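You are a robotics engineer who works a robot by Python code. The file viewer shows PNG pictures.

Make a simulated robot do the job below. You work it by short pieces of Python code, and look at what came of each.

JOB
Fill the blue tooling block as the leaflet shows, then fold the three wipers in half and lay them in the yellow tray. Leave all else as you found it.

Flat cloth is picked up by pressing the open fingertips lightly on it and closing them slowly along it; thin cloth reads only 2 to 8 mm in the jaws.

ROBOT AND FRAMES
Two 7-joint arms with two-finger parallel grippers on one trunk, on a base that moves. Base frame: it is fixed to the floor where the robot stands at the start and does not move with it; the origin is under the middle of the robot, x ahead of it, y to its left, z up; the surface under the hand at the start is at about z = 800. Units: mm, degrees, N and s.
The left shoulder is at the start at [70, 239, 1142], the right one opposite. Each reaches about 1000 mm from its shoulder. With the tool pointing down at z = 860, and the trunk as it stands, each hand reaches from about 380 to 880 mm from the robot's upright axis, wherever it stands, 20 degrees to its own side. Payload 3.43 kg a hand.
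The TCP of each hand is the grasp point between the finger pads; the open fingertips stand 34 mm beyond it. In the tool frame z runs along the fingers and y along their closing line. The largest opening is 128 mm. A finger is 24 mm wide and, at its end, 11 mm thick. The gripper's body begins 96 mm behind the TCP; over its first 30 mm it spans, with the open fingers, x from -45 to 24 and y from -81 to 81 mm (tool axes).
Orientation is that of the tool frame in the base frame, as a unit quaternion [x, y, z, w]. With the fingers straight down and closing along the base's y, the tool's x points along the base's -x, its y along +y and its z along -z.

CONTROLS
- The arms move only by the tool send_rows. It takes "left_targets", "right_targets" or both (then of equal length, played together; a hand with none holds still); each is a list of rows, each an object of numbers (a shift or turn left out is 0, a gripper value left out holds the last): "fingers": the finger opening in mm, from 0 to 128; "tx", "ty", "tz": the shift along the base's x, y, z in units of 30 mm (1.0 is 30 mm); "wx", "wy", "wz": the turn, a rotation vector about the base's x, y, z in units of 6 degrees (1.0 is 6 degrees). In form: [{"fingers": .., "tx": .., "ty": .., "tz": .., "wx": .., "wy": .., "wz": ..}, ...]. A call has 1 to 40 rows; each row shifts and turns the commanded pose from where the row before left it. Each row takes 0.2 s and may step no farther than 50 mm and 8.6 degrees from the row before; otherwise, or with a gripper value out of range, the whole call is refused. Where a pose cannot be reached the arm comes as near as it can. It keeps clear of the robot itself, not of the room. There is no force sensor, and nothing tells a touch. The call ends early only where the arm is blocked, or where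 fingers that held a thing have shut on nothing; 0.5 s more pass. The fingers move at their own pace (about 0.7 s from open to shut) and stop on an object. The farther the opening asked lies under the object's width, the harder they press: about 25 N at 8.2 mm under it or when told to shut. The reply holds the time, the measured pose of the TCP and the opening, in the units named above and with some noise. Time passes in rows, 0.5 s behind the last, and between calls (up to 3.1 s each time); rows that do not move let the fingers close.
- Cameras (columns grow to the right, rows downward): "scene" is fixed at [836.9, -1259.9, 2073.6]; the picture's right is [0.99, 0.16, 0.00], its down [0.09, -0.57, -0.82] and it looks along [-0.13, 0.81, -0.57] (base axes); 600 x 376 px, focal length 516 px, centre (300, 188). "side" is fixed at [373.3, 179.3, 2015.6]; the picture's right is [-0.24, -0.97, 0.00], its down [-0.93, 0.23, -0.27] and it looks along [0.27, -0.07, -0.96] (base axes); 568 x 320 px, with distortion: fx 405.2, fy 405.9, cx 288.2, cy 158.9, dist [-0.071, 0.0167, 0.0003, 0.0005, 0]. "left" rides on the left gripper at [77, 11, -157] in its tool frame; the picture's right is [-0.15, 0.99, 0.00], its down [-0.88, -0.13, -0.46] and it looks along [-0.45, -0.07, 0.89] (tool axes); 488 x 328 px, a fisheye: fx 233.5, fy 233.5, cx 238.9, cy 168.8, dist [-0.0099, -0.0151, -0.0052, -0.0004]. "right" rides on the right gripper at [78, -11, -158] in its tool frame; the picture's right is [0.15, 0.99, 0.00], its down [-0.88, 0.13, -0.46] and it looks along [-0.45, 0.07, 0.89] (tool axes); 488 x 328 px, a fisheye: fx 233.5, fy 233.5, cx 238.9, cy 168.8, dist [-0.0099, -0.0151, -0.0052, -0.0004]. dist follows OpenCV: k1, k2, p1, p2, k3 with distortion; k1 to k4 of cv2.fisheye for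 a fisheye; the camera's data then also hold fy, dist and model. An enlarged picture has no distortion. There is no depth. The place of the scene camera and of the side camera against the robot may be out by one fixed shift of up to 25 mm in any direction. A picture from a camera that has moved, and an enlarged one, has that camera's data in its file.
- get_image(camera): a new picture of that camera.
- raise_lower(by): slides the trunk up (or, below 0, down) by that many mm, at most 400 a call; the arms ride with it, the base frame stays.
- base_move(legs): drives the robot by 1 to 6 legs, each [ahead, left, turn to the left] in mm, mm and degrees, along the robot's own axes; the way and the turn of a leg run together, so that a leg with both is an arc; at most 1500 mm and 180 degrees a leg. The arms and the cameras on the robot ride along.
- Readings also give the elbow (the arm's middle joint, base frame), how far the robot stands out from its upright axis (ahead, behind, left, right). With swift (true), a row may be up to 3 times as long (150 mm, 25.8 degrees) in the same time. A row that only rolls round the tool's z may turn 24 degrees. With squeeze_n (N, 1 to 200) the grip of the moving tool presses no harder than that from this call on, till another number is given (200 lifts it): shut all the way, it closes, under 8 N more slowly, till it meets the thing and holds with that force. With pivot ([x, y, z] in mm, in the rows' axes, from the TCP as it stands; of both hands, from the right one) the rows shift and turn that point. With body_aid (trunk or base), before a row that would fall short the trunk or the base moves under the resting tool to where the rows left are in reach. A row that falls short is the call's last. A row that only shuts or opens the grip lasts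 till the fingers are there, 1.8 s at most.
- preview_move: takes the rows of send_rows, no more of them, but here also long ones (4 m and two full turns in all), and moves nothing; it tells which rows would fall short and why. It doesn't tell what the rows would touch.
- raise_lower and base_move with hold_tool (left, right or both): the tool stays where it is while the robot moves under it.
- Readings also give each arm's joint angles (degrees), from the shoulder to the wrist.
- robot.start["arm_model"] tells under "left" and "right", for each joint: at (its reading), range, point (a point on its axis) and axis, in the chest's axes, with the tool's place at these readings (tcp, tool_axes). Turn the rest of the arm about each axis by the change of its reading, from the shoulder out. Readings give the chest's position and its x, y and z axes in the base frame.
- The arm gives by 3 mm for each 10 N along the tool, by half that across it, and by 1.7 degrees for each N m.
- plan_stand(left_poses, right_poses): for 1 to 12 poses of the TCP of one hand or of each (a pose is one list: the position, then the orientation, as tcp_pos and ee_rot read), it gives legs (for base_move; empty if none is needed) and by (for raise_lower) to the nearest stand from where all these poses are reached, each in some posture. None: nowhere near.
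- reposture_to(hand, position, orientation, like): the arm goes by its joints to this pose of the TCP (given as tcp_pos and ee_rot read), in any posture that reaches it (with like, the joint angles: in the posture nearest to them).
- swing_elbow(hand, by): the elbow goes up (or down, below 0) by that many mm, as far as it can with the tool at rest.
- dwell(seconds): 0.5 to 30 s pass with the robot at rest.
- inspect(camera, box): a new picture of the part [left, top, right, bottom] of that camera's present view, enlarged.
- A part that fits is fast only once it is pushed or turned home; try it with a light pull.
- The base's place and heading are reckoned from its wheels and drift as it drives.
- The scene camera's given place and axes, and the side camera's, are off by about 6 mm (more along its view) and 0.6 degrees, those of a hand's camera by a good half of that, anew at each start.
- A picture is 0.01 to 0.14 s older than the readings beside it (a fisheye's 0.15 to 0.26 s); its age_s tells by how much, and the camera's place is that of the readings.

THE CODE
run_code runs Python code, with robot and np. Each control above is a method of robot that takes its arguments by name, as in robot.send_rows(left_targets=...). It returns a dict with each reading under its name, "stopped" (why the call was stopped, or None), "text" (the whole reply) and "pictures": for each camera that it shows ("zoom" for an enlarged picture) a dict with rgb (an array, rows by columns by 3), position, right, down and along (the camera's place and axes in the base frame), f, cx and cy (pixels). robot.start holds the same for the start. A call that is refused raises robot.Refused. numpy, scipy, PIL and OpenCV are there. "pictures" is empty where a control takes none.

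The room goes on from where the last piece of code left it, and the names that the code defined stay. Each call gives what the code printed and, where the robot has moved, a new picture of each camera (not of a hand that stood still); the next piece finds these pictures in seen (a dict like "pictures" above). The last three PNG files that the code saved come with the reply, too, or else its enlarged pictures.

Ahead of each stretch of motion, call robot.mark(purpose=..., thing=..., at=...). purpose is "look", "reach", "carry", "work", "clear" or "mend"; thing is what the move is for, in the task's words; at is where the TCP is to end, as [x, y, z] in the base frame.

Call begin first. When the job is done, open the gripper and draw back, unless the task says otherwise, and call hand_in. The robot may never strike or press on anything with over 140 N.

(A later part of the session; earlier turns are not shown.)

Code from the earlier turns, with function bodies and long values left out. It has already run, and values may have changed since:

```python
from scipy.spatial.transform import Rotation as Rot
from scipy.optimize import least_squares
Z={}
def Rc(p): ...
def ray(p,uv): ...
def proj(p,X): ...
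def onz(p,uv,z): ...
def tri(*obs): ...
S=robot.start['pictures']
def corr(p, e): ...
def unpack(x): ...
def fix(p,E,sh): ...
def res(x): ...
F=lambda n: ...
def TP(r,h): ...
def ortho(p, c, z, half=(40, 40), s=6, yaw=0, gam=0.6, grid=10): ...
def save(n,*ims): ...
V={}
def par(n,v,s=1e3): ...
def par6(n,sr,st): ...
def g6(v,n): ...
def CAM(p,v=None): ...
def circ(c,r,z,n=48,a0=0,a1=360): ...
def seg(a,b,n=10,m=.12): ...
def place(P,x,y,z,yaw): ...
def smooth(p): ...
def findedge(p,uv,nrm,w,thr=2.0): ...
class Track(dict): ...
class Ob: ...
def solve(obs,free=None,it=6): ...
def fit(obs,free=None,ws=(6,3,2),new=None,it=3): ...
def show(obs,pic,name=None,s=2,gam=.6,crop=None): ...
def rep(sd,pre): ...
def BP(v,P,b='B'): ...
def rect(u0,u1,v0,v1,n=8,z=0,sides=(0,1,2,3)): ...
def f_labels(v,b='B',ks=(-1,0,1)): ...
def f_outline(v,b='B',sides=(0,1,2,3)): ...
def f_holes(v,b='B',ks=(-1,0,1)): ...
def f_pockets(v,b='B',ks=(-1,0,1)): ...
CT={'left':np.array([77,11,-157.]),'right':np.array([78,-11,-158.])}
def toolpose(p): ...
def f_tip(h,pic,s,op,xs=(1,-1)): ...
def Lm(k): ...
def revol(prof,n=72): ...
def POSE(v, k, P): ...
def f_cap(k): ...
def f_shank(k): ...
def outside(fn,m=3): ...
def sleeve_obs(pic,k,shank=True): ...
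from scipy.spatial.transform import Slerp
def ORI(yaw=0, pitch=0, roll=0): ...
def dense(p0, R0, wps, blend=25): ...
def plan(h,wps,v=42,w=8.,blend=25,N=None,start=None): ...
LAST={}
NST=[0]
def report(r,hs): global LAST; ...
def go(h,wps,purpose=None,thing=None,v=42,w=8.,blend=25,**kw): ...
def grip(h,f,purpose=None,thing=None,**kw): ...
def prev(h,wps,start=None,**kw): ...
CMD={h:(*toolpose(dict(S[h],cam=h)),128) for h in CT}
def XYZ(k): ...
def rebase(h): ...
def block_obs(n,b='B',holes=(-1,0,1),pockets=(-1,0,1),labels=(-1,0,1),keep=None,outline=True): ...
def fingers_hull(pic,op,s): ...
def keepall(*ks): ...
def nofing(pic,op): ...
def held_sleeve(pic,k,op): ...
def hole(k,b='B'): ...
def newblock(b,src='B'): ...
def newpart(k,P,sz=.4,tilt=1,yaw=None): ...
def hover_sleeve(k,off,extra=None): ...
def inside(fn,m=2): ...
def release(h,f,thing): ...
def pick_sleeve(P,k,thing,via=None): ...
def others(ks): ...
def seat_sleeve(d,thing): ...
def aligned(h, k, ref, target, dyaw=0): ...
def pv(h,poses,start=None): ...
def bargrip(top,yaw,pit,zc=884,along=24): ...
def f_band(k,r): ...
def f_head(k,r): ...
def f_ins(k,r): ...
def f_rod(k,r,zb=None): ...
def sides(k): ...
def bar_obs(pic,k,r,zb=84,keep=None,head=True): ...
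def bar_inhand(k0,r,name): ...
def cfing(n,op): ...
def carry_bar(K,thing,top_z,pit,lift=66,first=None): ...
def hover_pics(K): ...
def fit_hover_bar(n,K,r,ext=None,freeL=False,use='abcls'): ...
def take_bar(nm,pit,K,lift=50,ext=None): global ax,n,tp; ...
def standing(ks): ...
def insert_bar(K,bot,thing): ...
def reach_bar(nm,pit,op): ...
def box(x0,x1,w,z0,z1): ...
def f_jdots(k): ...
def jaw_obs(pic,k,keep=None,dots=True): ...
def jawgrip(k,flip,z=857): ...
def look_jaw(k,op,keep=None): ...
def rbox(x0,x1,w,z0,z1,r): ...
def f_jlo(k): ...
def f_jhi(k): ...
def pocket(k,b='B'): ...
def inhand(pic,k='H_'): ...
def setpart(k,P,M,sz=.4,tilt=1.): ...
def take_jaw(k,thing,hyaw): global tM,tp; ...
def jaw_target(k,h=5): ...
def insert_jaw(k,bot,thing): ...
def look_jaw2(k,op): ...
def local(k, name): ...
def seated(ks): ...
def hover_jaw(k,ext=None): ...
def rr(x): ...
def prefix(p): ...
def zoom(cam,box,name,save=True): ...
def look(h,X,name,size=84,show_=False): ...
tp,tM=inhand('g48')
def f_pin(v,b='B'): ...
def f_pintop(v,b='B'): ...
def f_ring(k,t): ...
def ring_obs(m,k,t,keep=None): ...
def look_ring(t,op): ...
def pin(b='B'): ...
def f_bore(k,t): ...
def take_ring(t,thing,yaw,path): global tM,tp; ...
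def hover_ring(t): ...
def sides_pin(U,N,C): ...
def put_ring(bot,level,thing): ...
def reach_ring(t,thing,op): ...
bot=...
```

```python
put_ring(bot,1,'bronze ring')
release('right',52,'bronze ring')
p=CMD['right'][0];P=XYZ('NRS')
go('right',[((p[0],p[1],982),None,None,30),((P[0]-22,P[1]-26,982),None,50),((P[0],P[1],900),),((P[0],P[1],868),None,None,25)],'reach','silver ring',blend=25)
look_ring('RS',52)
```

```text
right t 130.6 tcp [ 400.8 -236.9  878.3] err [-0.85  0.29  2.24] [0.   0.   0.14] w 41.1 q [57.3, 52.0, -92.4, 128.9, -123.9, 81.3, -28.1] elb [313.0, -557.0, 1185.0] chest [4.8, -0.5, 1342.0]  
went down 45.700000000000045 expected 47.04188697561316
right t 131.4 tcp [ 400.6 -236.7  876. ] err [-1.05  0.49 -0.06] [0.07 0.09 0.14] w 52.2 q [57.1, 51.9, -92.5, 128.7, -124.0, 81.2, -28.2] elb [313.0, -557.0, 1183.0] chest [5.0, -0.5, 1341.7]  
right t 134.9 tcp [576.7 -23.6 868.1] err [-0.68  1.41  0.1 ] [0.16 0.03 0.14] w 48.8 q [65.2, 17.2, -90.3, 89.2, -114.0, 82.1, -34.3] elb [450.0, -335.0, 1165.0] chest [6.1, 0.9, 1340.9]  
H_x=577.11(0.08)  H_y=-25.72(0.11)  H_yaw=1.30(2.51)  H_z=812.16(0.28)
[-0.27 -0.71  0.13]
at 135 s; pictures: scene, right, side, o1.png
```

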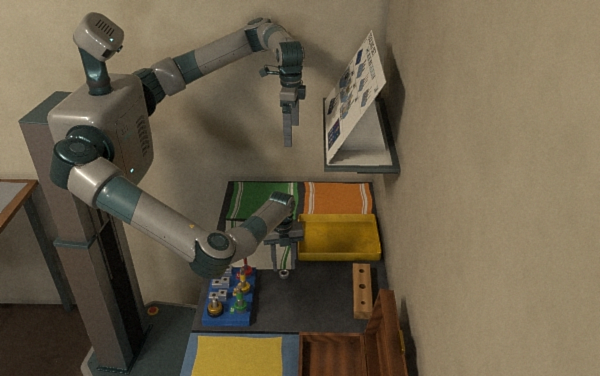

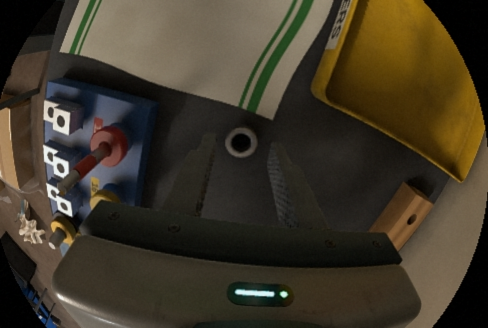

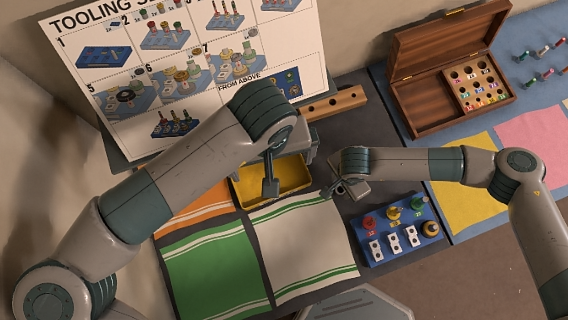

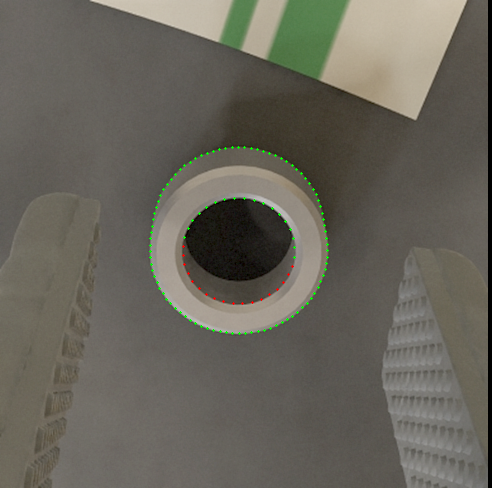

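```python
bot=take_ring('RS','silver ring',-72,lambda p,T,R:[((p[0],p[1],885),None,None,25),((p[0]-22,p[1]-26,988),),((T[0],T[1]-.8,986),),(T-[0,.8,0],R,None,20)])
```

```text
right t 136.0 tcp [577.2 -25.9 836.6] err [-0.6   1.23  0.3 ] [0.16 0.03 0.14] w 48.8 q [63.0, 16.6, -91.4, 86.1, -115.7, 79.5, -35.9] elb [444.0, -331.0, 1150.0] chest [6.0, 0.8, 1340.9]  
right t 137.0 tcp [577.2 -26.1 836.4] err [-0.6   1.03  0.1 ] [-0.09  0.07  0.14] w 31.1 q [63.0, 16.6, -91.4, 86.0, -115.7, 79.5, -35.9] elb [444.0, -330.0, 1150.0] chest [6.0, 0.7, 1340.9]  
H_a=0.13(0.56)  H_b=-0.01(0.57)  H_x=577.41(0.10)  H_y=-26.05(0.13)  H_yaw=0.02(2.68)  H_z=812.24(0.27)
[ 0.18  0.23 24.23]
right t 140.5 tcp [ 400.9 -236.7  924.3] err [-0.53  0.09  0.57] [0.16 0.03 0.14] w 31.1 q [61.5, 53.1, -90.5, 133.2, -118.7, 84.9, -26.6] elb [319.0, -563.0, 1207.0] chest [5.3, -0.6, 1342.3]  
H_a=0.14(0.57)  H_b=0.07(0.59)  H_x=401.16(0.16)  H_y=-235.25(0.19)  H_yaw=1.08(2.67)  H_z=900.04(0.22)  jr75_0=0.03(0.05)  jr75_1=0.02(0.05)  jr75_2=-0.00(0.04)  jr75_3=0.51(0.24)  jr75_4=-0.82(0.28)  jr75_5=-0.72(0.30)
bottom-pin [-0.45  0.53  4.54]
at 141 s; pictures: scene, right, side, o3.png, o1.png
```

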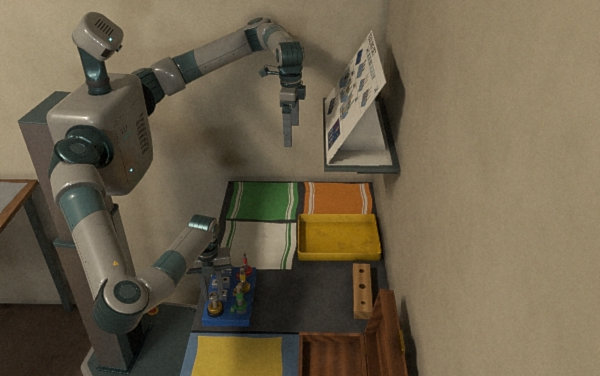

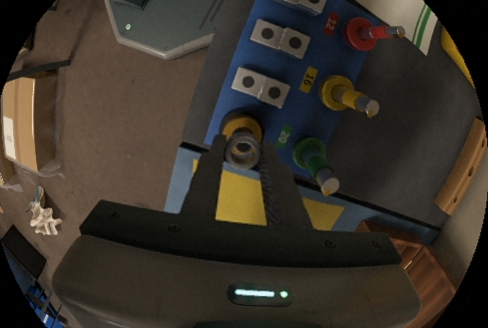

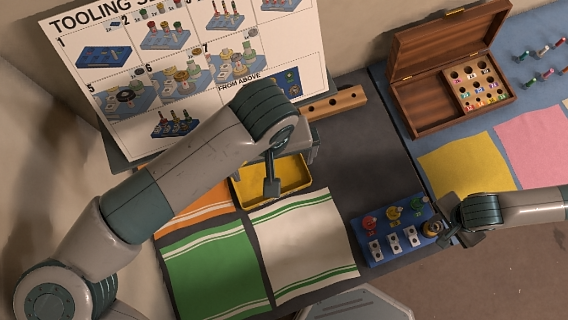

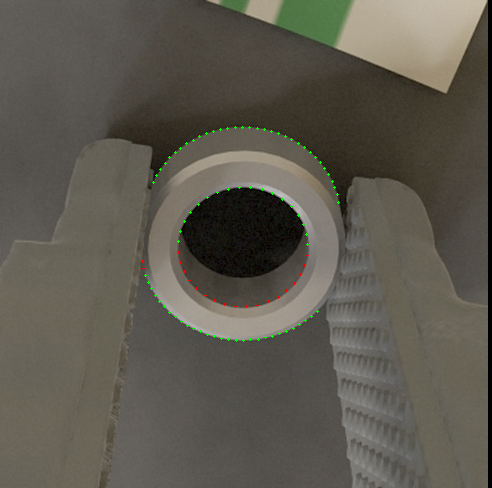

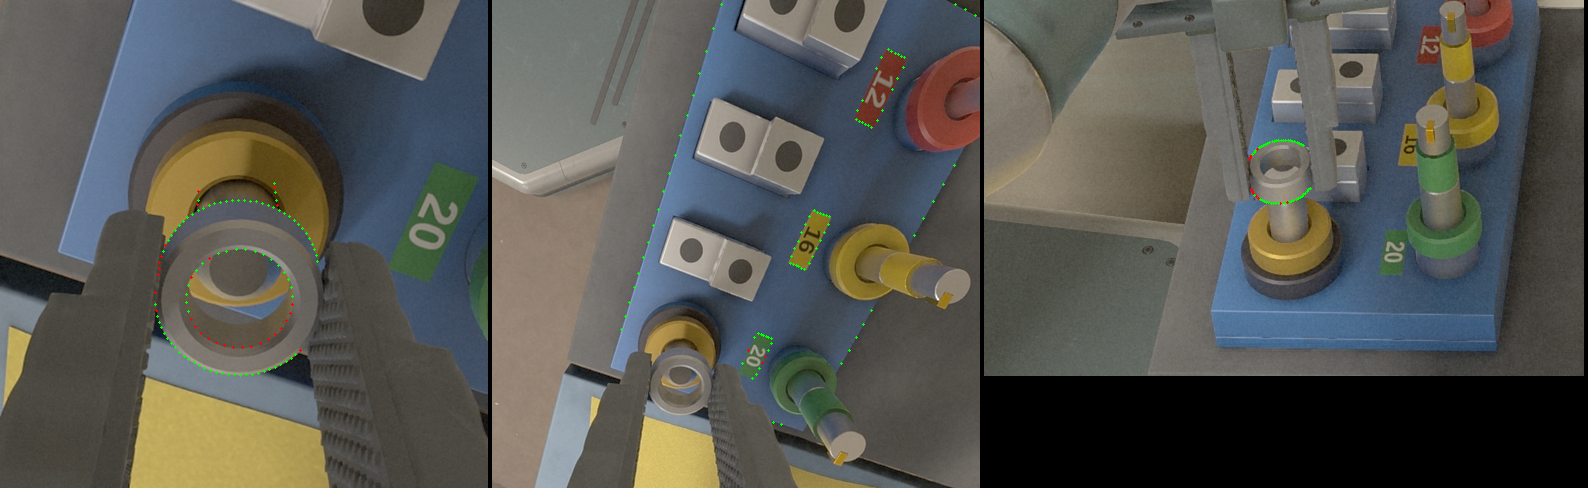

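```python
put_ring(bot,2.12,'silver ring')
release('right',50,'silver ring')
look('scene',hole(0)+[-30,-10,40],'t1',130,True)
p=robot.get_image(camera='left')['pictures']['left'];p['cam']='left';Z['lfull']=p
zoom('left',[150,0,400,220],'l_cl2',False)
zoom('scene',[215,170,395,280],'c_cloth2',False)
save('o1',ortho(CAM(Z['l_cl2']),(600,280),800,(380,380),1.3,0,grid=50))
save('o2',ortho(CAM(Z['c_cloth2']),(600,280),800,(380,380),1.3,0,grid=50))
```

```text
right t 141.8 tcp [ 401.4 -237.   892.2] err [-0.48  0.32  2.19] [0.16 0.03 0.14] w 31.1 q [58.4, 52.4, -91.7, 130.1, -122.3, 82.4, -27.9] elb [314.0, -559.0, 1191.0] chest [4.5, -0.3, 1342.5]  
went down 32.09999999999991 expected 32.71816955177187
right t 142.3 tcp [ 401.7 -236.6  889.9] err [-0.18  0.72 -0.11] [0.07 0.09 0.14] w 50.0 q [58.2, 52.3, -91.8, 129.9, -122.5, 82.3, -27.9] elb [314.0, -558.0, 1190.0] chest [5.4, -0.7, 1342.2]
at 142 s; pictures: scene, right, side, t1.png, o1.png, o2.png
```

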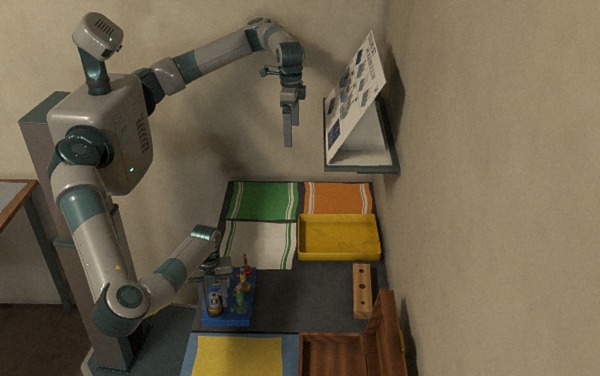

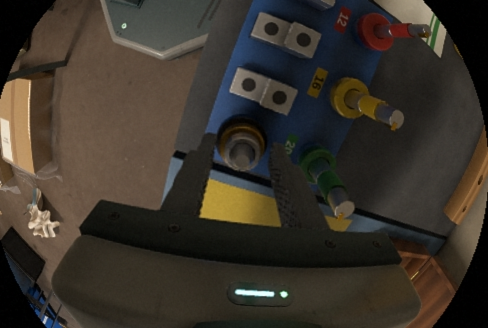

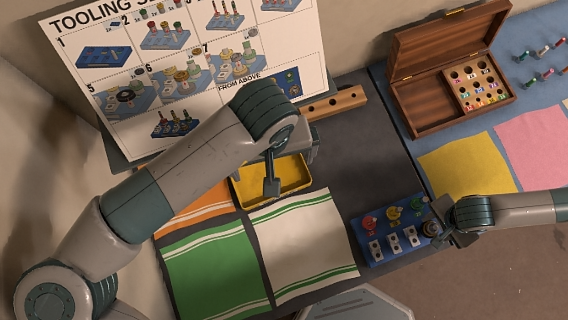

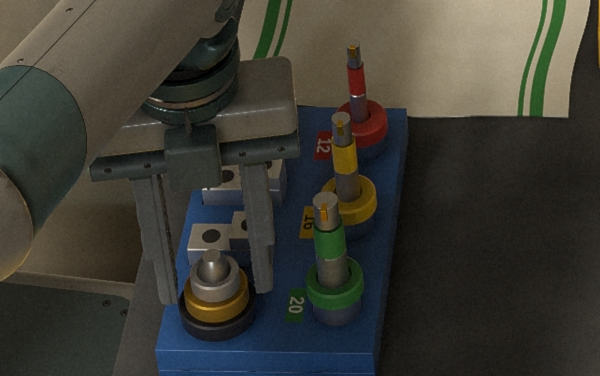

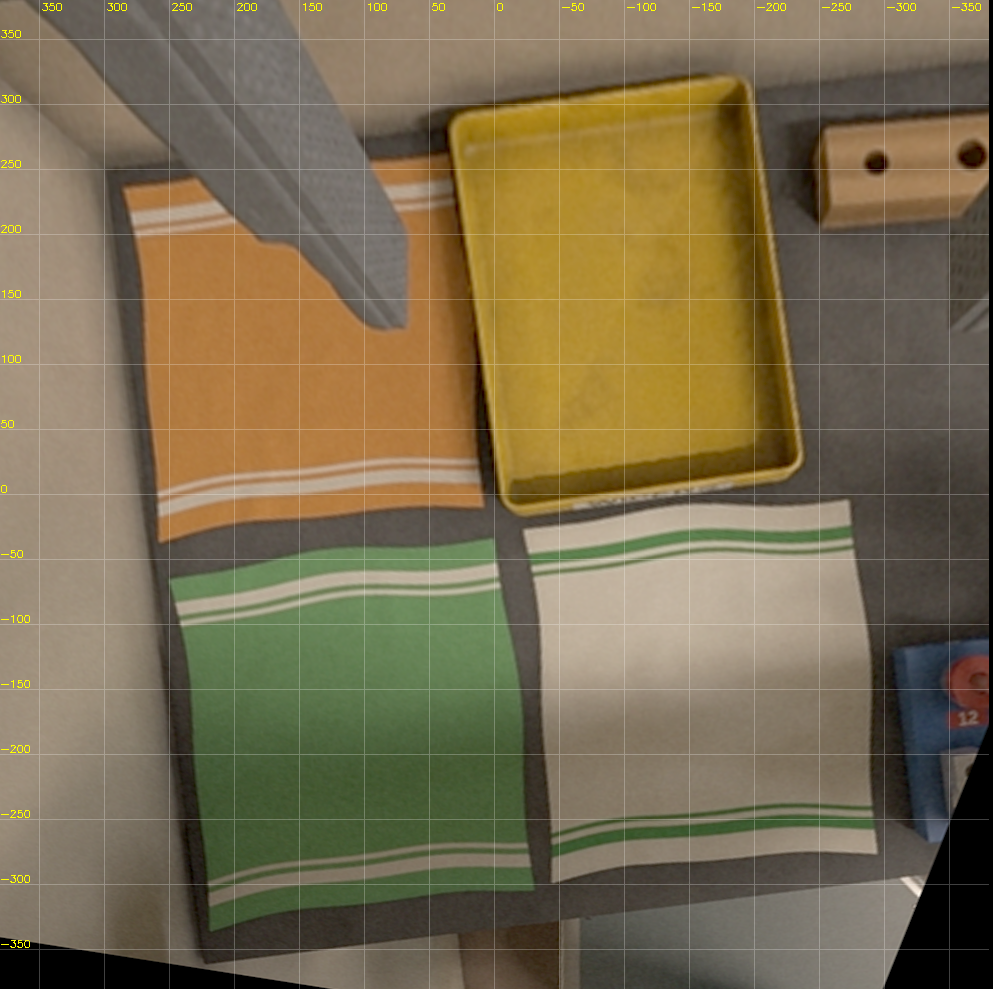

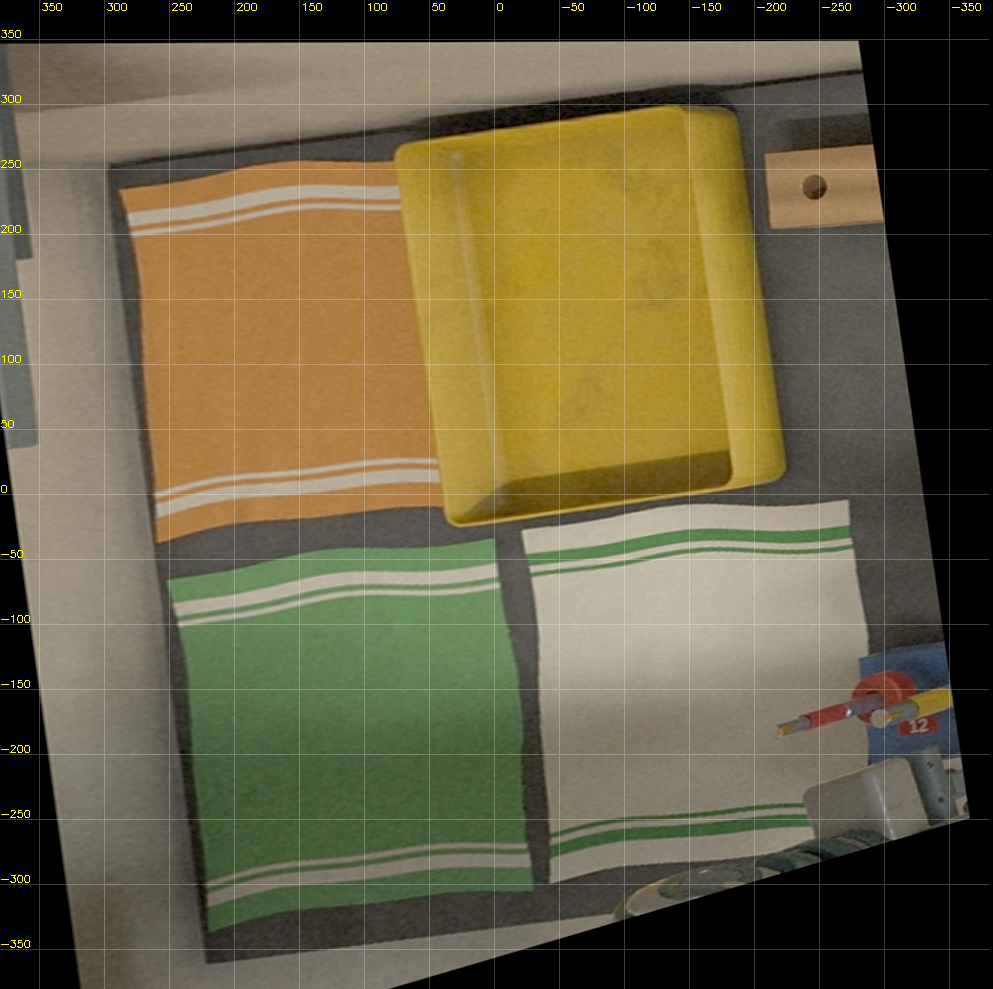

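```python
zoom('scene',[0,150,240,376],'c_floor');zoom('left',[250,0,488,328],'l_wall');zoom('side',[0,60,260,320],'s_wall')
sc=CAM(dict(S['scene'],cam='scene'))
print(onz(sc,[(10,303),(80,303)],0))
```

```text
[[-985.9   357.94    0.  ]
 [-617.63  410.98    0.  ]]
at 142 s; pictures: c_floor.png, l_wall.png, s_wall.png
```

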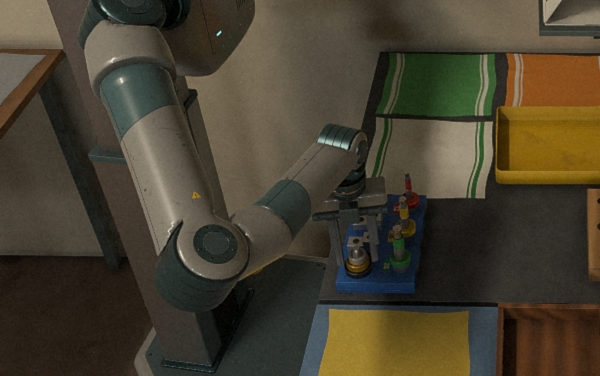

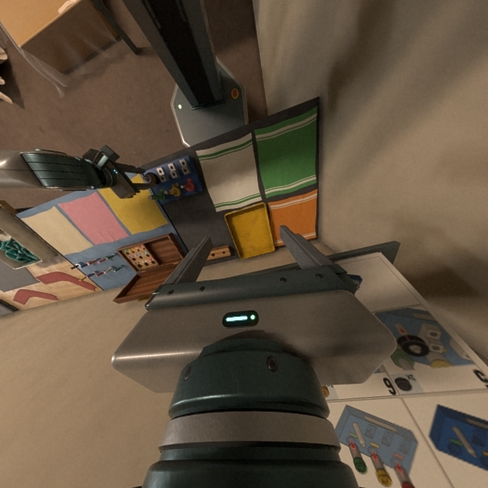

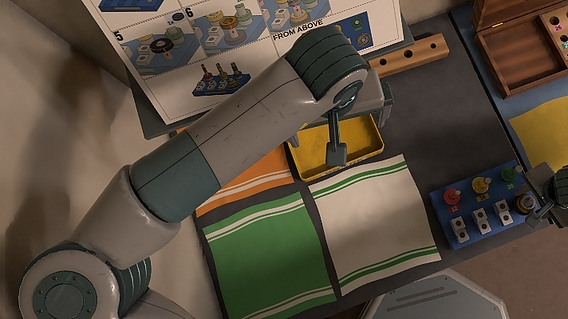

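```python
TA=np.radians(7.3);U2=np.array([[np.cos(TA),np.sin(TA),0],[-np.sin(TA),np.cos(TA),0],[0,0,1]])
toT=lambda P: np.array(P,float)@U2.T
toB=lambda P: np.array(P,float)@U2
print('wall left cam',toT(onz(CAM(Z['l_wall']),[(254,12),(260,60),(265,108)],0)))
print('wall scene',toT(onz(CAM(Z['c_floor']),[(5,255),(70,256),(110,257),(300,255)],0)))
print('shelf',toT([(705,-4,1231),(643,470,1231),(925,25,1231)]))
r=robot.preview_move(left_targets=[dict(tz=-1.)]);print({k:v for k,v in r.items()})
zoom('left',[195,80,310,205],'l_tray',False);zoom('scene',[290,200,395,270],'c_tray',False)
tc=toB([768,93,0])
save('o1',ortho(CAM(Z['l_tray']),tc,836,(165,125),3,8.4),ortho(CAM(Z['c_tray']),tc,836,(165,125),3,8.4))
save('o2',ortho(CAM(Z['l_tray']),tc,802,(165,125),3,8.4),ortho(CAM(Z['c_tray']),tc,802,(165,125),3,8.4))
```

```text
wall left cam [[-509.63  481.51    0.  ]
 [-295.63  476.82    0.  ]
 [ -27.35  462.41    0.  ]]
wall scene [[-968.52  477.85    0.  ]
 [-758.96  476.96    0.  ]
 [-629.85  474.82    0.  ]
 [ -29.06  492.56    0.  ]]
shelf [[ 698.78  -93.55 1231.  ]
 [ 697.51  384.49 1231.  ]
 [ 920.68  -92.74 1231.  ]]
{'stopped': None, 'text': 'every row is in reach', 'every row is in reach': '', 'pictures': {}}
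at 142 s; pictures: scene, side, o1.png, o2.png
```

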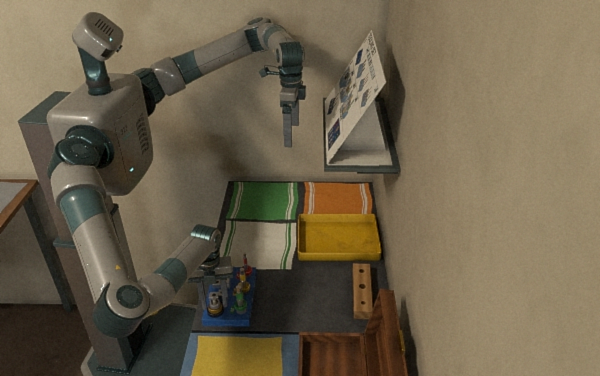

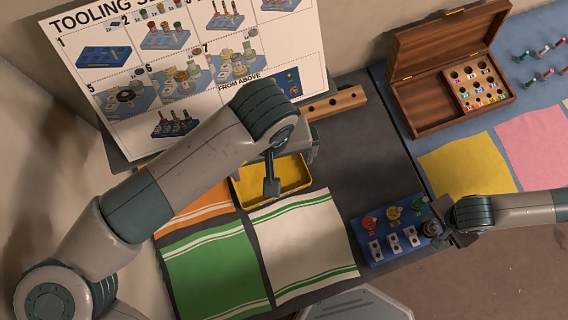

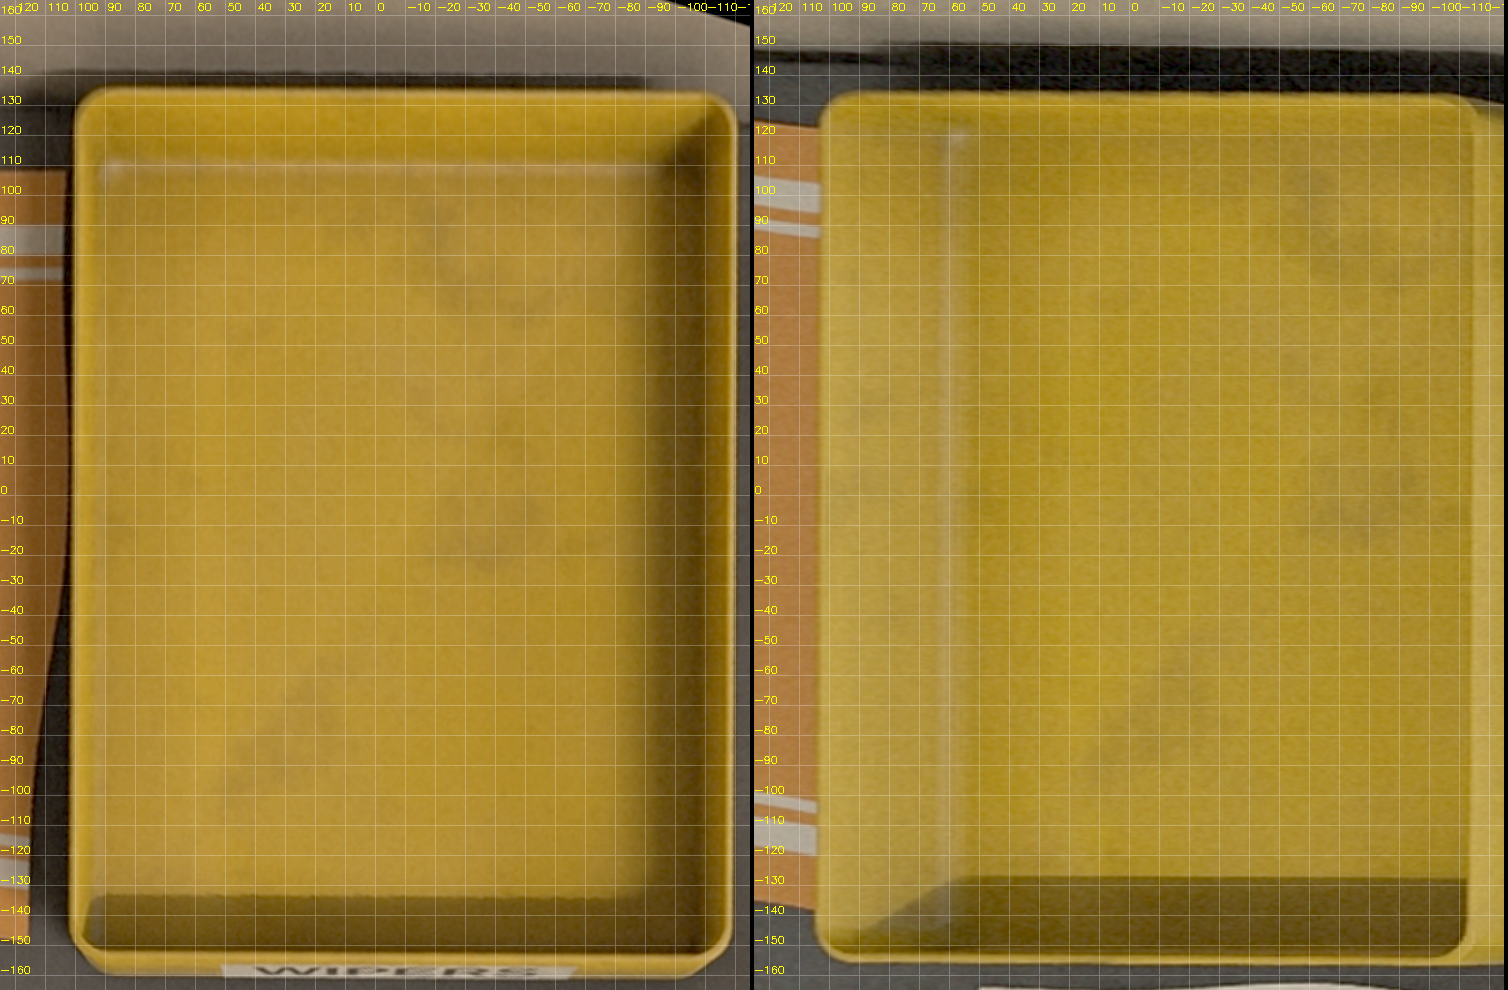

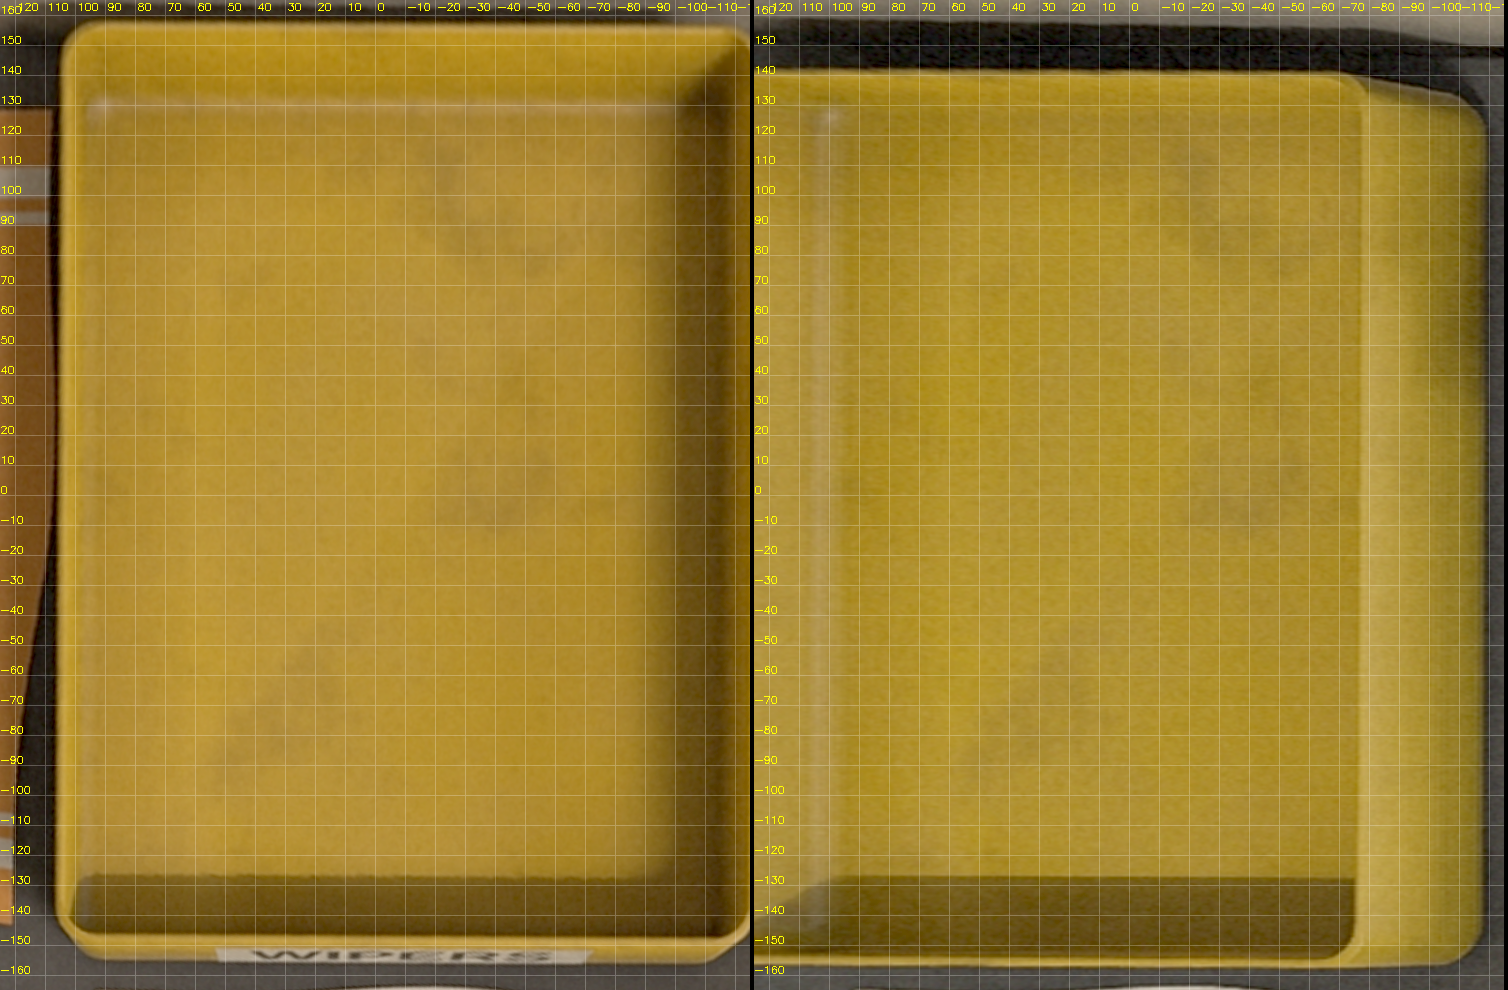

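```python
AM=robot.start['arm_model']
def _rot(a,t):
    K=np.array([[0,-a[2],a[1]],[a[2],0,-a[0]],[-a[1],a[0],0]]);return np.eye(3)+np.sin(t)*K+(1-np.cos(t))*K@K
AMn={h:dict(at=np.array(AM[h]['at']),pt=np.array(AM[h]['point']),ax=np.array([np.array(a)/np.linalg.norm(a) for a in AM[h]['axis']]),tcp=np.array(AM[h]['tcp']),R=Rot.from_matrix(np.array(AM[h]['tool_axes']).T).as_matrix(),rg=np.array(AM[h]['range'])) for h in CT}
def FK(h,q,ch):
    m=AMn[h];R=ch[1].copy();t=ch[0].copy();P=[];A=[]
    for i in range(7):
        P.append(R@m['pt'][i]+t);A.append(R@m['ax'][i]);Ri=_rot(m['ax'][i],np.radians(q[i]-m['at'][i]))
        t=t+R@(m['pt'][i]-Ri@m['pt'][i]);R=R@Ri
    return R@m['tcp']+t,R@m['R'],np.array(P),np.array(A)
def chest(r): return np.array(r['chest position'],float),Rot.from_matrix(np.array(r['chest axes'],float).T).as_matrix()
def ik(h,q,ch,p,R,W=np.ones(7),it=8):
    q=np.array(q,float);rg=AMn[h]['rg']
    for _ in range(it):
        t,Rt,P,A=FK(h,q,ch);e=np.r_[(p-t)/1000,Rot.from_matrix(R@Rt.T).as_rotvec()*.3]
        if np.linalg.norm(e)<1e-4: break
        J=np.vstack([np.cross(A,(t-P)/1000).T,A.T*.3])*W
        q=np.clip(q+np.degrees(W*(J.T@np.linalg.solve(J@J.T+1e-5*np.eye(6),e))),rg[:,0],rg[:,1])
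    return q,np.linalg.norm(e)*1000
def track(h,q,ch,wps,n=12,W=np.ones(7)):
    p,R=FK(h,q,ch)[:2];out=[]
    for w in wps:
        sl=Slerp([0,1],Rot.from_matrix([R,w[1]]))
        for s in np.linspace(0,1,n+1)[1:]:
            q,e=ik(h,q,ch,p+(np.array(w[0])-p)*s,sl(s).as_matrix(),W);out.append((q,e))
        p,R=np.array(w[0],float),w[1]
    return out
for h in CT:
    t,R,P,A=FK(h,LAST[h+'_joint angles'],chest(LAST));print(h,t,LAST[h+'_tcp_pos'],P[3],LAST[h+'_elbow'])
ch=(np.array([5.5,0,1341.]),chest(LAST)[1])
hist=[((458.9,-69.9,1066.3),ORI(),[84.5,28.1,-90.1,125.2,-96,89.6,-82.9]),((815,-143.8,949.6),ORI(4.7,28),[76.1,23.6,-93.9,71.6,-121.9,58.5,-126.4]),((839,-142,903),ORI(4.7,28),[72.8,18.7,-94.3,59.8,-121.3,52.9,-131.5]),((448.9,-70.7,963.7),ORI(7.1,28),[68.2,27.2,-101.7,137.5,-146.4,97.4,-76.4]),((809.9,-73.8,947),ORI(4.7,28),[75.9,16.6,-94.1,69.3,-124.2,60.7,-122]),((467.4,-219.4,959.4),ORI(7.1,28),[67.6,53.5,-100.9,140.6,-149.5,80.3,-92.6]),((800.4,-3.3,944.9),ORI(4.7,32),[74.2,10.3,-93.7,68.9,-132,62.4,-114.3]),((455.8,-146.4,959.6),ORI(7.1,32),[66.1,40.8,-102.9,141.9,-155.5,91.2,-82.8]),((650.8,-12.7,889.4),ORI(-12),[69.2,11.8,-89.1,73.6,-108.7,80.9,-104.8]),((383.8,-68.5,889.8),ORI(7),[63.8,26.6,-99.7,126.1,-121.5,87.2,-84.4]),((725,-7.2,889.6),ORI(-38.7),[70.3,3.3,-85.8,50.3,-107.3,79.6,-93.3]),((392.8,-123.7,890.1),ORI(-172.7),[52.9,35.4,-86.2,128.5,-125.2,94.3,83.3]),((749.5,-190.1,890.2),ORI(-185),[67.3,19.7,-77.1,55.3,-110.2,81.8,39.6])]
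q=hist[0][2]
for p,R,qq in hist[1:]:
    q=track('right',q,ch,[(p,R)])[-1][0];print(np.round(q-qq,1),np.round(FK('right',q,ch)[2][3]-FK('right',qq,ch)[2][3]))
```

```text
left [ 575.96  163.61 1276.47] [580.5, 163.7, 1273.1] [ 419.42  459.35 1463.  ] [419.0, 460.0, 1463.0]
right [ 398.84 -236.93  891.61] [401.7, -236.6, 889.9] [ 314.7  -558.79 1189.94] [314.0, -558.0, 1190.0]
[ 0.1 -0.6 -0.6 -1.4  0.3 -0.8 -0.5] [ 1.  4. -0.]
[-0.1 -0.6 -0.2 -1.9  1.1 -0.9 -1.3] [ 1.  5. -1.]
[-0.3  0.3  0.4 -0.7  0.2 -0.7 -1.1] [-1. -2. -1.]
[-0.2 -0.6 -0.2 -1.7  0.5 -0.6 -0.5] [ 1.  5. -2.]
[ 1.3 -0.1 -1.4 -0.7  0.4 -0.9  0.5] [3. 1. 5.]
[ 0.4 -0.6 -1.2 -1.6  0.9 -1.2 -0.1] [1. 4. 2.]
[ 1.1 -0.3 -1.4 -0.7  0.2 -0.6  0.7] [4. 2. 5.]
[ 0.8 -0.5 -1.7 -1.5  1.3 -1.2 -0.6] [2. 4. 5.]
[ 0.7 -0.1 -0.8 -0.6  0.1 -0.9 -0.5] [2. 0. 4.]
[ 0.1 -1.  -0.5 -2.5  0.7 -0.6 -1.5] [-0.  7.  0.]
[-9.3 -1.3 11.6 -0.8 -2.7  7.4 -6.3] [-32.   8. -43.]
[-3.9 -1.9 10.2 -1.7 -8.4  4.1 -2.9] [ -6.  12. -22.]
at 142 s; pictures: none, as the robot has not moved
```

```python
hist+=[((396.1,-180.4,890.4),ORI(6.9),[65.3,43.5,-101.3,130.4,-123,81,-95.4]),((545.6,-128.1,867.9),ORI(7),[68.7,31,-97.9,102.2,-113.5,76.2,-111.1]),((400.3,-235.4,923.6),ORI(-72),[61.4,53.1,-90.6,133.4,-118.9,84.7,-26.3]),((576.7,-23.6,868.1),ORI(-72),[65.2,17.2,-90.3,89.2,-114,82.1,-34.3])]
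def herr(W):
    E=[]
    for (p0,R0,q0),(p,R,qq) in zip(hist[:-1],hist[1:]):
        t,Rt=FK('right',qq,ch)[:2];w=[(t,Rt)]
        if Rot.from_matrix(R@R0.T).magnitude()>2.8: w=[((np.array(p0)+p)/2,ORI(-90))]+w
        q=track('right',q0,ch,w,8,W)[-1][0];E.append(FK('right',q,ch)[2][3]-FK('right',qq,ch)[2][3])
    return np.array(E)
for W in([1,1,1,1,1,1,1],[1,1,1,1,1,1,1.5],[1,1,1,1,1,1,2],[1,1,1,1,1,1,4],[1,1,1,1,1.5,1.5,1.5],[1,1,1,1,2,2,2]):
    e=np.linalg.norm(herr(np.array(W,float)),axis=1);print(W,e.round(0))
s=least_squares(lambda x:np.r_[herr(np.exp(np.r_[0,x])).ravel(),x*2],np.zeros(6),diff_step=1e-3,max_nfev=12);WJ=np.exp(np.r_[0,s.x]);print(WJ,np.linalg.norm(herr(WJ),axis=1).round(0))
```

```text
[1, 1, 1, 1, 1, 1, 1] [ 1.  0.  2.  3.  5.  0.  1.  3.  5.  1. 57.  1. 26.  0. 10.  6.]
[1, 1, 1, 1, 1, 1, 1.5] [ 8.  2. 41. 21. 22. 11. 27.  6.  4.  2. 14.  7. 12.  6. 16.  9.]
[1, 1, 1, 1, 1, 1, 2] [12.  2. 58. 30. 28. 16. 38.  9.  6.  2. 37. 10. 26.  8. 25. 10.]
[1, 1, 1, 1, 1, 1, 4] [15.  3. 78. 39. 35. 20. 51. 12.  9.  3. 59. 14. 40. 10. 35. 11.]
[1, 1, 1, 1, 1.5, 1.5, 1.5] [ 3.  1.  7.  2.  4.  1.  1. 11. 12.  6. 14.  1. 17.  0. 10.  6.]
[1, 1, 1, 1, 2, 2, 2] [ 3.  1. 10.  2.  4.  1.  2. 15. 16.  9.  4.  1. 37.  1. 19.  7.]
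[1.   3.7  1.03 0.92 1.09 1.37 1.39] [7. 1. 5. 2. 5. 2. 2. 4. 5. 2. 7. 4. 3. 0. 5. 7.]
at 142 s; pictures: none, as the robot has not moved
```

```python
def spheres(h,q,ch,op=50):
    t,R,P,A=FK(h,q,ch);S_=[]
    for s in np.linspace(.25,.9,6): S_.append((*(P[1]+(P[3]-P[1])*s),58,0))
    for s in(-14,14): S_.append((*(P[3]+A[3]*s),62,1))
    for s in np.linspace(.2,.85,6): S_.append((*(P[3]+(P[5]-P[3])*s),58-14*s,2))
    for s in(-12,12): S_.append((*(P[5]+A[5]*s),47,3))
    Lc=[(0,0,-185,45),(77,11 if h=='left' else -11,-160,28),(45,0,-185,15),(-42,0,-112,24)]+[(0,y,z,27) for y in(-55,-20,20,55) for z in(-112,-138)]+[(0,s*(op/2+8),z,13) for s in(-1,1) for z in(22,0,-25,-50,-75)]
    for x,y,z,r_ in Lc: S_.append((*(t+R@[x,y,z]),r_,4 if z<-90 else 5))
    return np.array(S_)
def boxd(P,lo,hi): return np.linalg.norm(np.maximum(np.maximum(lo-P,P-hi),0),axis=1)
def clear(Sl,Sr,ch):
    o={}
    for nm,S_ in(('L',Sl),('R',Sr)):
        P=toT(S_[:,:3]);r_=S_[:,3]
        o['wall'+nm]=min((475-P[:,1]-r_).min(),(922-P[:,0]-r_).min())
        o['shelf'+nm]=min((boxd(P,np.array([697,-94,1217]),np.array([925,386,1260]))-r_).min(),(boxd(P,np.array([790,300,1140]),np.array([925,386,1260]))-r_).min(),(boxd(P,np.array([790,-94,1140]),np.array([925,-10,1260]))-r_).min())
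        o['bars'+nm]=(boxd(P,np.array([432,-292,800]),np.array([460,-118,927]))-r_).min()
        m=S_[:,4]>=2;C=(S_[m,:3]-ch[0])@ch[1];o['chest'+nm]=(boxd(C,np.array([-110,-160,-190]),np.array([150,160,130]))-r_[m]).min()
    o['arms']=(np.linalg.norm(Sl[:,None,:3]-Sr[None,:,:3],axis=2)-Sl[:,None,3]-Sr[None,:,3]).min()
    return o
def swivel(h,q,ch,deg):
    # turn the elbow about the shoulder-wrist line, positive = up
    p,R,P,A=FK(h,q,ch);q=np.array(q,float);n_=int(abs(deg)//2)+1
    for i in range(n_):
        t,Rt,P,A=FK(h,q,ch);J=np.vstack([np.cross(A,(t-P)/1000).T,A.T]);nv=np.linalg.svd(J)[2][-1]
        ax=P[5]-P[1];ax/=np.linalg.norm(ax);w=(nv[:3]@A[:3])@ax*(1 if h=='left' else -1)
        q=ik(h,q+nv/w*deg/n_,ch,p,R)[0]
    return q
def HO(h,yaw,pitch,roll=0):
    # yaw in the table frame; the left hand is turned round, so both cameras face outward
    R=Rot.from_euler('z',7.3+yaw,degrees=True).as_matrix()@Rot.from_euler('x',roll,degrees=True).as_matrix()@ORI(0,pitch)
    return R@np.diag([-1.,-1,1]) if h=='left' else R
def tcp(tip,R): return toB(tip)-34.5*R[:,2]
CL={'white':(460,64,-2.5),'green':(461,334,-.8),'orange':(760,333,-1.3)}
def pair(c,z,pl,pr,roll=0,sep=200):
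    d=np.array([np.cos(np.radians(c[2])),np.sin(np.radians(c[2]))])*sep/2;o={}
    for h,s,pt in(('left',1,pl),('right',-1,pr)):
        R=HO(h,c[2],pt,roll);o[h]=(tcp(np.r_[np.array(c[:2])+s*d,z],R),R)
    return o
def seq(nm,pl,pr,pc=42,roll=25):
    c=CL[nm];s=[('hov',pair(c,860,pl,pr)),('pinch',pair(c,800,pl,pr)),('lift',pair(c,950,pl if nm!='orange' else pc,pr if nm!='orange' else max(pr,pc-8))),
       ('over',pair((758,140,1),950,pc,max(pr,pc-8))),('touch',pair((758,135,1),895,pc-6,max(pr,pc-14))),('laid',pair((758,30,1),812,pl,pr,roll)),('up',pair((750,25,1),880,pc-8,max(pr,pc-14),roll*.6))]
    return [(nm+' '+a,b) for a,b in s]
def simulate(steps,q0,ch,W=np.ones(7),n=6,verbose=True):
    q=dict(q0);worst={}
    for nm,ps in steps:
        tr={h:track(h,q[h],ch,[ps[h]],n,W) for h in CT};o={}
        for (ql,el),(qr,er) in zip(tr['left'],tr['right']):
            c=clear(spheres('left',ql,ch),spheres('right',qr,ch),ch);c['errL']=-el;c['errR']=-er
            for k,v in c.items(): o[k]=min(o.get(k,1e9),v)
        q={h:tr[h][-1][0] for h in CT}
        for k,v in o.items(): worst[k]=min(worst.get(k,1e9),v)
        if verbose: print(f'{nm:13s}',' '.join(f'{k}={v:.0f}' for k,v in o.items() if (v<60 if k[:3]!='err' else v<-1)),'| qL',q['left'].round(0),'eL',toT(FK('left',q['left'],ch)[2][3]).round(0),'qR',q['right'].round(0))
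    return worst,q
ch=chest(LAST);q0={h:np.array(LAST[h+'_joint angles']) for h in CT}
print(clear(spheres('left',q0['left'],ch),spheres('right',q0['right'],ch),ch))
for sw in(20,40,55):
    ql=swivel('left',q0['left'],ch,sw);print('swivel',sw,ql.round(0),toT(FK('left',ql,ch)[2][3]).round(0))
ql=swivel('left',q0['left'],ch,40)
pre=[('p1',{'left':((560,170,1150),ORI(95)),'right':((402,-237,990),ORI(-72))}),('p2',{'left':pair(CL['white'],950,20,20)['left'],'right':(tcp((350,-20,950),HO('right',0,15)),HO('right',0,15))})]
w,q=simulate(pre+seq('white',20,20)+seq('green',20,20)+seq('orange',30,30),{'left':ql,'right':q0['right']},ch);print(w)
```

```text
{'wallL': np.float64(10.240744677090845), 'shelfL': np.float64(87.67810563440003), 'barsL': np.float64(379.4241455101274), 'chestL': np.float64(314.7668497238506), 'wallR': np.float64(475.58967722882636), 'shelfR': np.float64(338.6762111489316), 'barsR': np.float64(21.0541874864291), 'chestR': np.float64(197.9215652472872), 'arms': np.float64(364.5791108269107)}
swivel 20 [ 125.   32. -114.  102.  -62.   81. -119.] [ 441.  389. 1550.]
swivel 40 [ 138.   24. -135.  102.  -49.   67. -129.] [ 403.  346. 1624.]
swivel 55 [ 144.   17. -147.  102.  -37.   59. -138.] [ 377.  303. 1663.]
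p1            shelfL=40 barsR=20 errL=-14 | qL [ 133.   19. -147.  110.  -53.   46.  -31.] eL [ 430.  309. 1606.] qR [  68.   54.  -86.  137. -109.   90.  -25.]
p2            shelfL=53 barsR=42 chestR=52 errL=-27 | qL [ 109.   18. -141.  124. -124.   52.  123.] eL [ 511.  289. 1452.] qR [  73.    7. -103.  136. -125.  100.  -57.]
white hov     chestR=53 | qL [  97.   17. -142.  117. -134.   53.  127.] eL [ 526.  278. 1369.] qR [  65.   -5. -112.  119. -138.   98.  -56.]
white pinch   chestR=59 | qL [  90.   16. -143.  111. -139.   52.  128.] eL [ 527.  270. 1315.] qR [  61.   -5. -117.  112. -143.   93.  -57.]
white lift    chestR=44 | qL [ 109.   18. -141.  124. -124.   52.  123.] eL [ 511.  289. 1453.] qR [  71.   -7. -102.  126. -127.  106.  -54.]
white over    wallL=59 shelfL=7 arms=5 | qL [ 101.   21. -145.   84. -136.   37.  111.] eL [ 518.  314. 1393.] qR [  78.  -10. -102.   81. -136.   78.  -87.]
white touch   wallL=58 shelfL=8 arms=7 | qL [  96.   18. -147.   75. -124.   30.  103.] eL [ 526.  287. 1361.] qR [  74.  -11. -103.   74. -132.   73.  -93.]
white laid    wallL=38 shelfL=10 arms=16 errL=-1353 | qL [ -66.  -23. -147.    2. -164. -115. -172.] eL [-285.   92. 1210.] qR [  64.   13.  -98.   80. -125.   43. -104.]
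white up      errL=-1557 | qL [ -66.  -23. -147.    2. -164. -115.  172.] eL [-285.   92. 1210.] qR [  69.   12.  -99.   94. -139.   61.  -90.]
green hov     errL=-1444 errR=-175 | qL [ -66.  -23. -147.    2. -164. -115.  172.] eL [-285.   92. 1210.] qR [  49.  -23. -102.   74. -144.   98.  -76.]
green pinch   errL=-1460 errR=-160 | qL [ -66.  -23. -147.    2. -164. -115.  172.] eL [-285.   92. 1210.] qR [  36.  -23.  -98.   67. -160.   95.  -86.]
green lift    errL=-1424 errR=-187 | qL [ -66.  -23. -147.    2. -164. -115.  172.] eL [-285.   92. 1210.] qR [  44.  -23.  -88.   82. -155.  115.  -86.]
green over    errL=-1559 | qL [ -66.  -23. -147.    2. -164. -115.  172.] eL [-285.   92. 1210.] qR [  60.  -10.  -80.   81. -155.   91. -105.]
green touch   errL=-1584 | qL [ -66.  -23. -147.    2. -164. -115.  172.] eL [-285.   92. 1210.] qR [  58.  -11.  -80.   74. -152.   86. -109.]
green laid    errL=-1609 | qL [ -66.  -23. -147.    2. -164. -115.  172.] eL [-285.   92. 1210.] qR [  47.   11.  -70.   80. -135.   59. -122.]
green up      errL=-1557 | qL [ -66.  -23. -147.    2. -164. -115.  172.] eL [-285.   92. 1210.] qR [  51.   11.  -73.   94. -149.   74. -110.]
orange hov    errL=-1648 errR=-334 | qL [ -66.  -23. -147.    2. -164. -115.  172.] eL [-285.   92. 1210.] qR [  56.  -23.  -85.   39. -156.   77. -104.]
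orange pinch  errL=-1662 errR=-353 | qL [ -66.  -23. -147.    2. -164. -115.  172.] eL [-285.   92. 1210.] qR [  63.  -23. -147.    2. -164.  -43.   22.]
orange lift   arms=-102 errL=-1601 errR=-1459 | qL [ -66.  -23. -147.    2. -164. -115.  172.] eL [-285.   92. 1210.] qR [-66. 147. 147.   2. 164. -84. 172.]
orange over   arms=-103 errL=-1559 errR=-1640 | qL [ -66.  -23. -147.    2. -164. -115.  172.] eL [-285.   92. 1210.] qR [ -66.  -23. -147.    2. -164. -115.  172.]
orange touch  arms=-103 errL=-1584 errR=-1347 | qL [ -66.  -23. -147.    2. -164. -115.  172.] eL [-285.   92. 1210.] qR [ -66.  -23. -147.    2. -164. -115.  172.]
orange laid   arms=-103 errL=-1582 errR=-1329 | qL [ -66.  -23. -147.    2. -164. -115.  172.] eL [-285.   92. 1210.] qR [ -66.  -23. -147.    2. -164. -115.  172.]
orange up     arms=-103 errL=-1557 errR=-1323 | qL [ -66.  -23. -147.    2. -164. -115.  172.] eL [-285.   92. 1210.] qR [ -66.  -23. -147.    2. -164. -115.  172.]
{'wallL': np.float64(38.235577256867145), 'shelfL': np.float64(6.848900965600144), 'barsL': np.float64(107.0112725980814), 'chestL': np.float64(189.66763689177037), 'wallR': np.float64(120.98114433242745), 'shelfR': np.float64(98.11190722350631), 'barsR': np.float64(19.500378467941687), 'chestR': np.float64(44.27426627726763), 'arms': np.float64(-102.81195904518937), 'errL': np.float64(-1662.2480146694468), 'errR': np.float64(-1639.5457390873491)}
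at 142 s; pictures: none, as the robot has not moved
```

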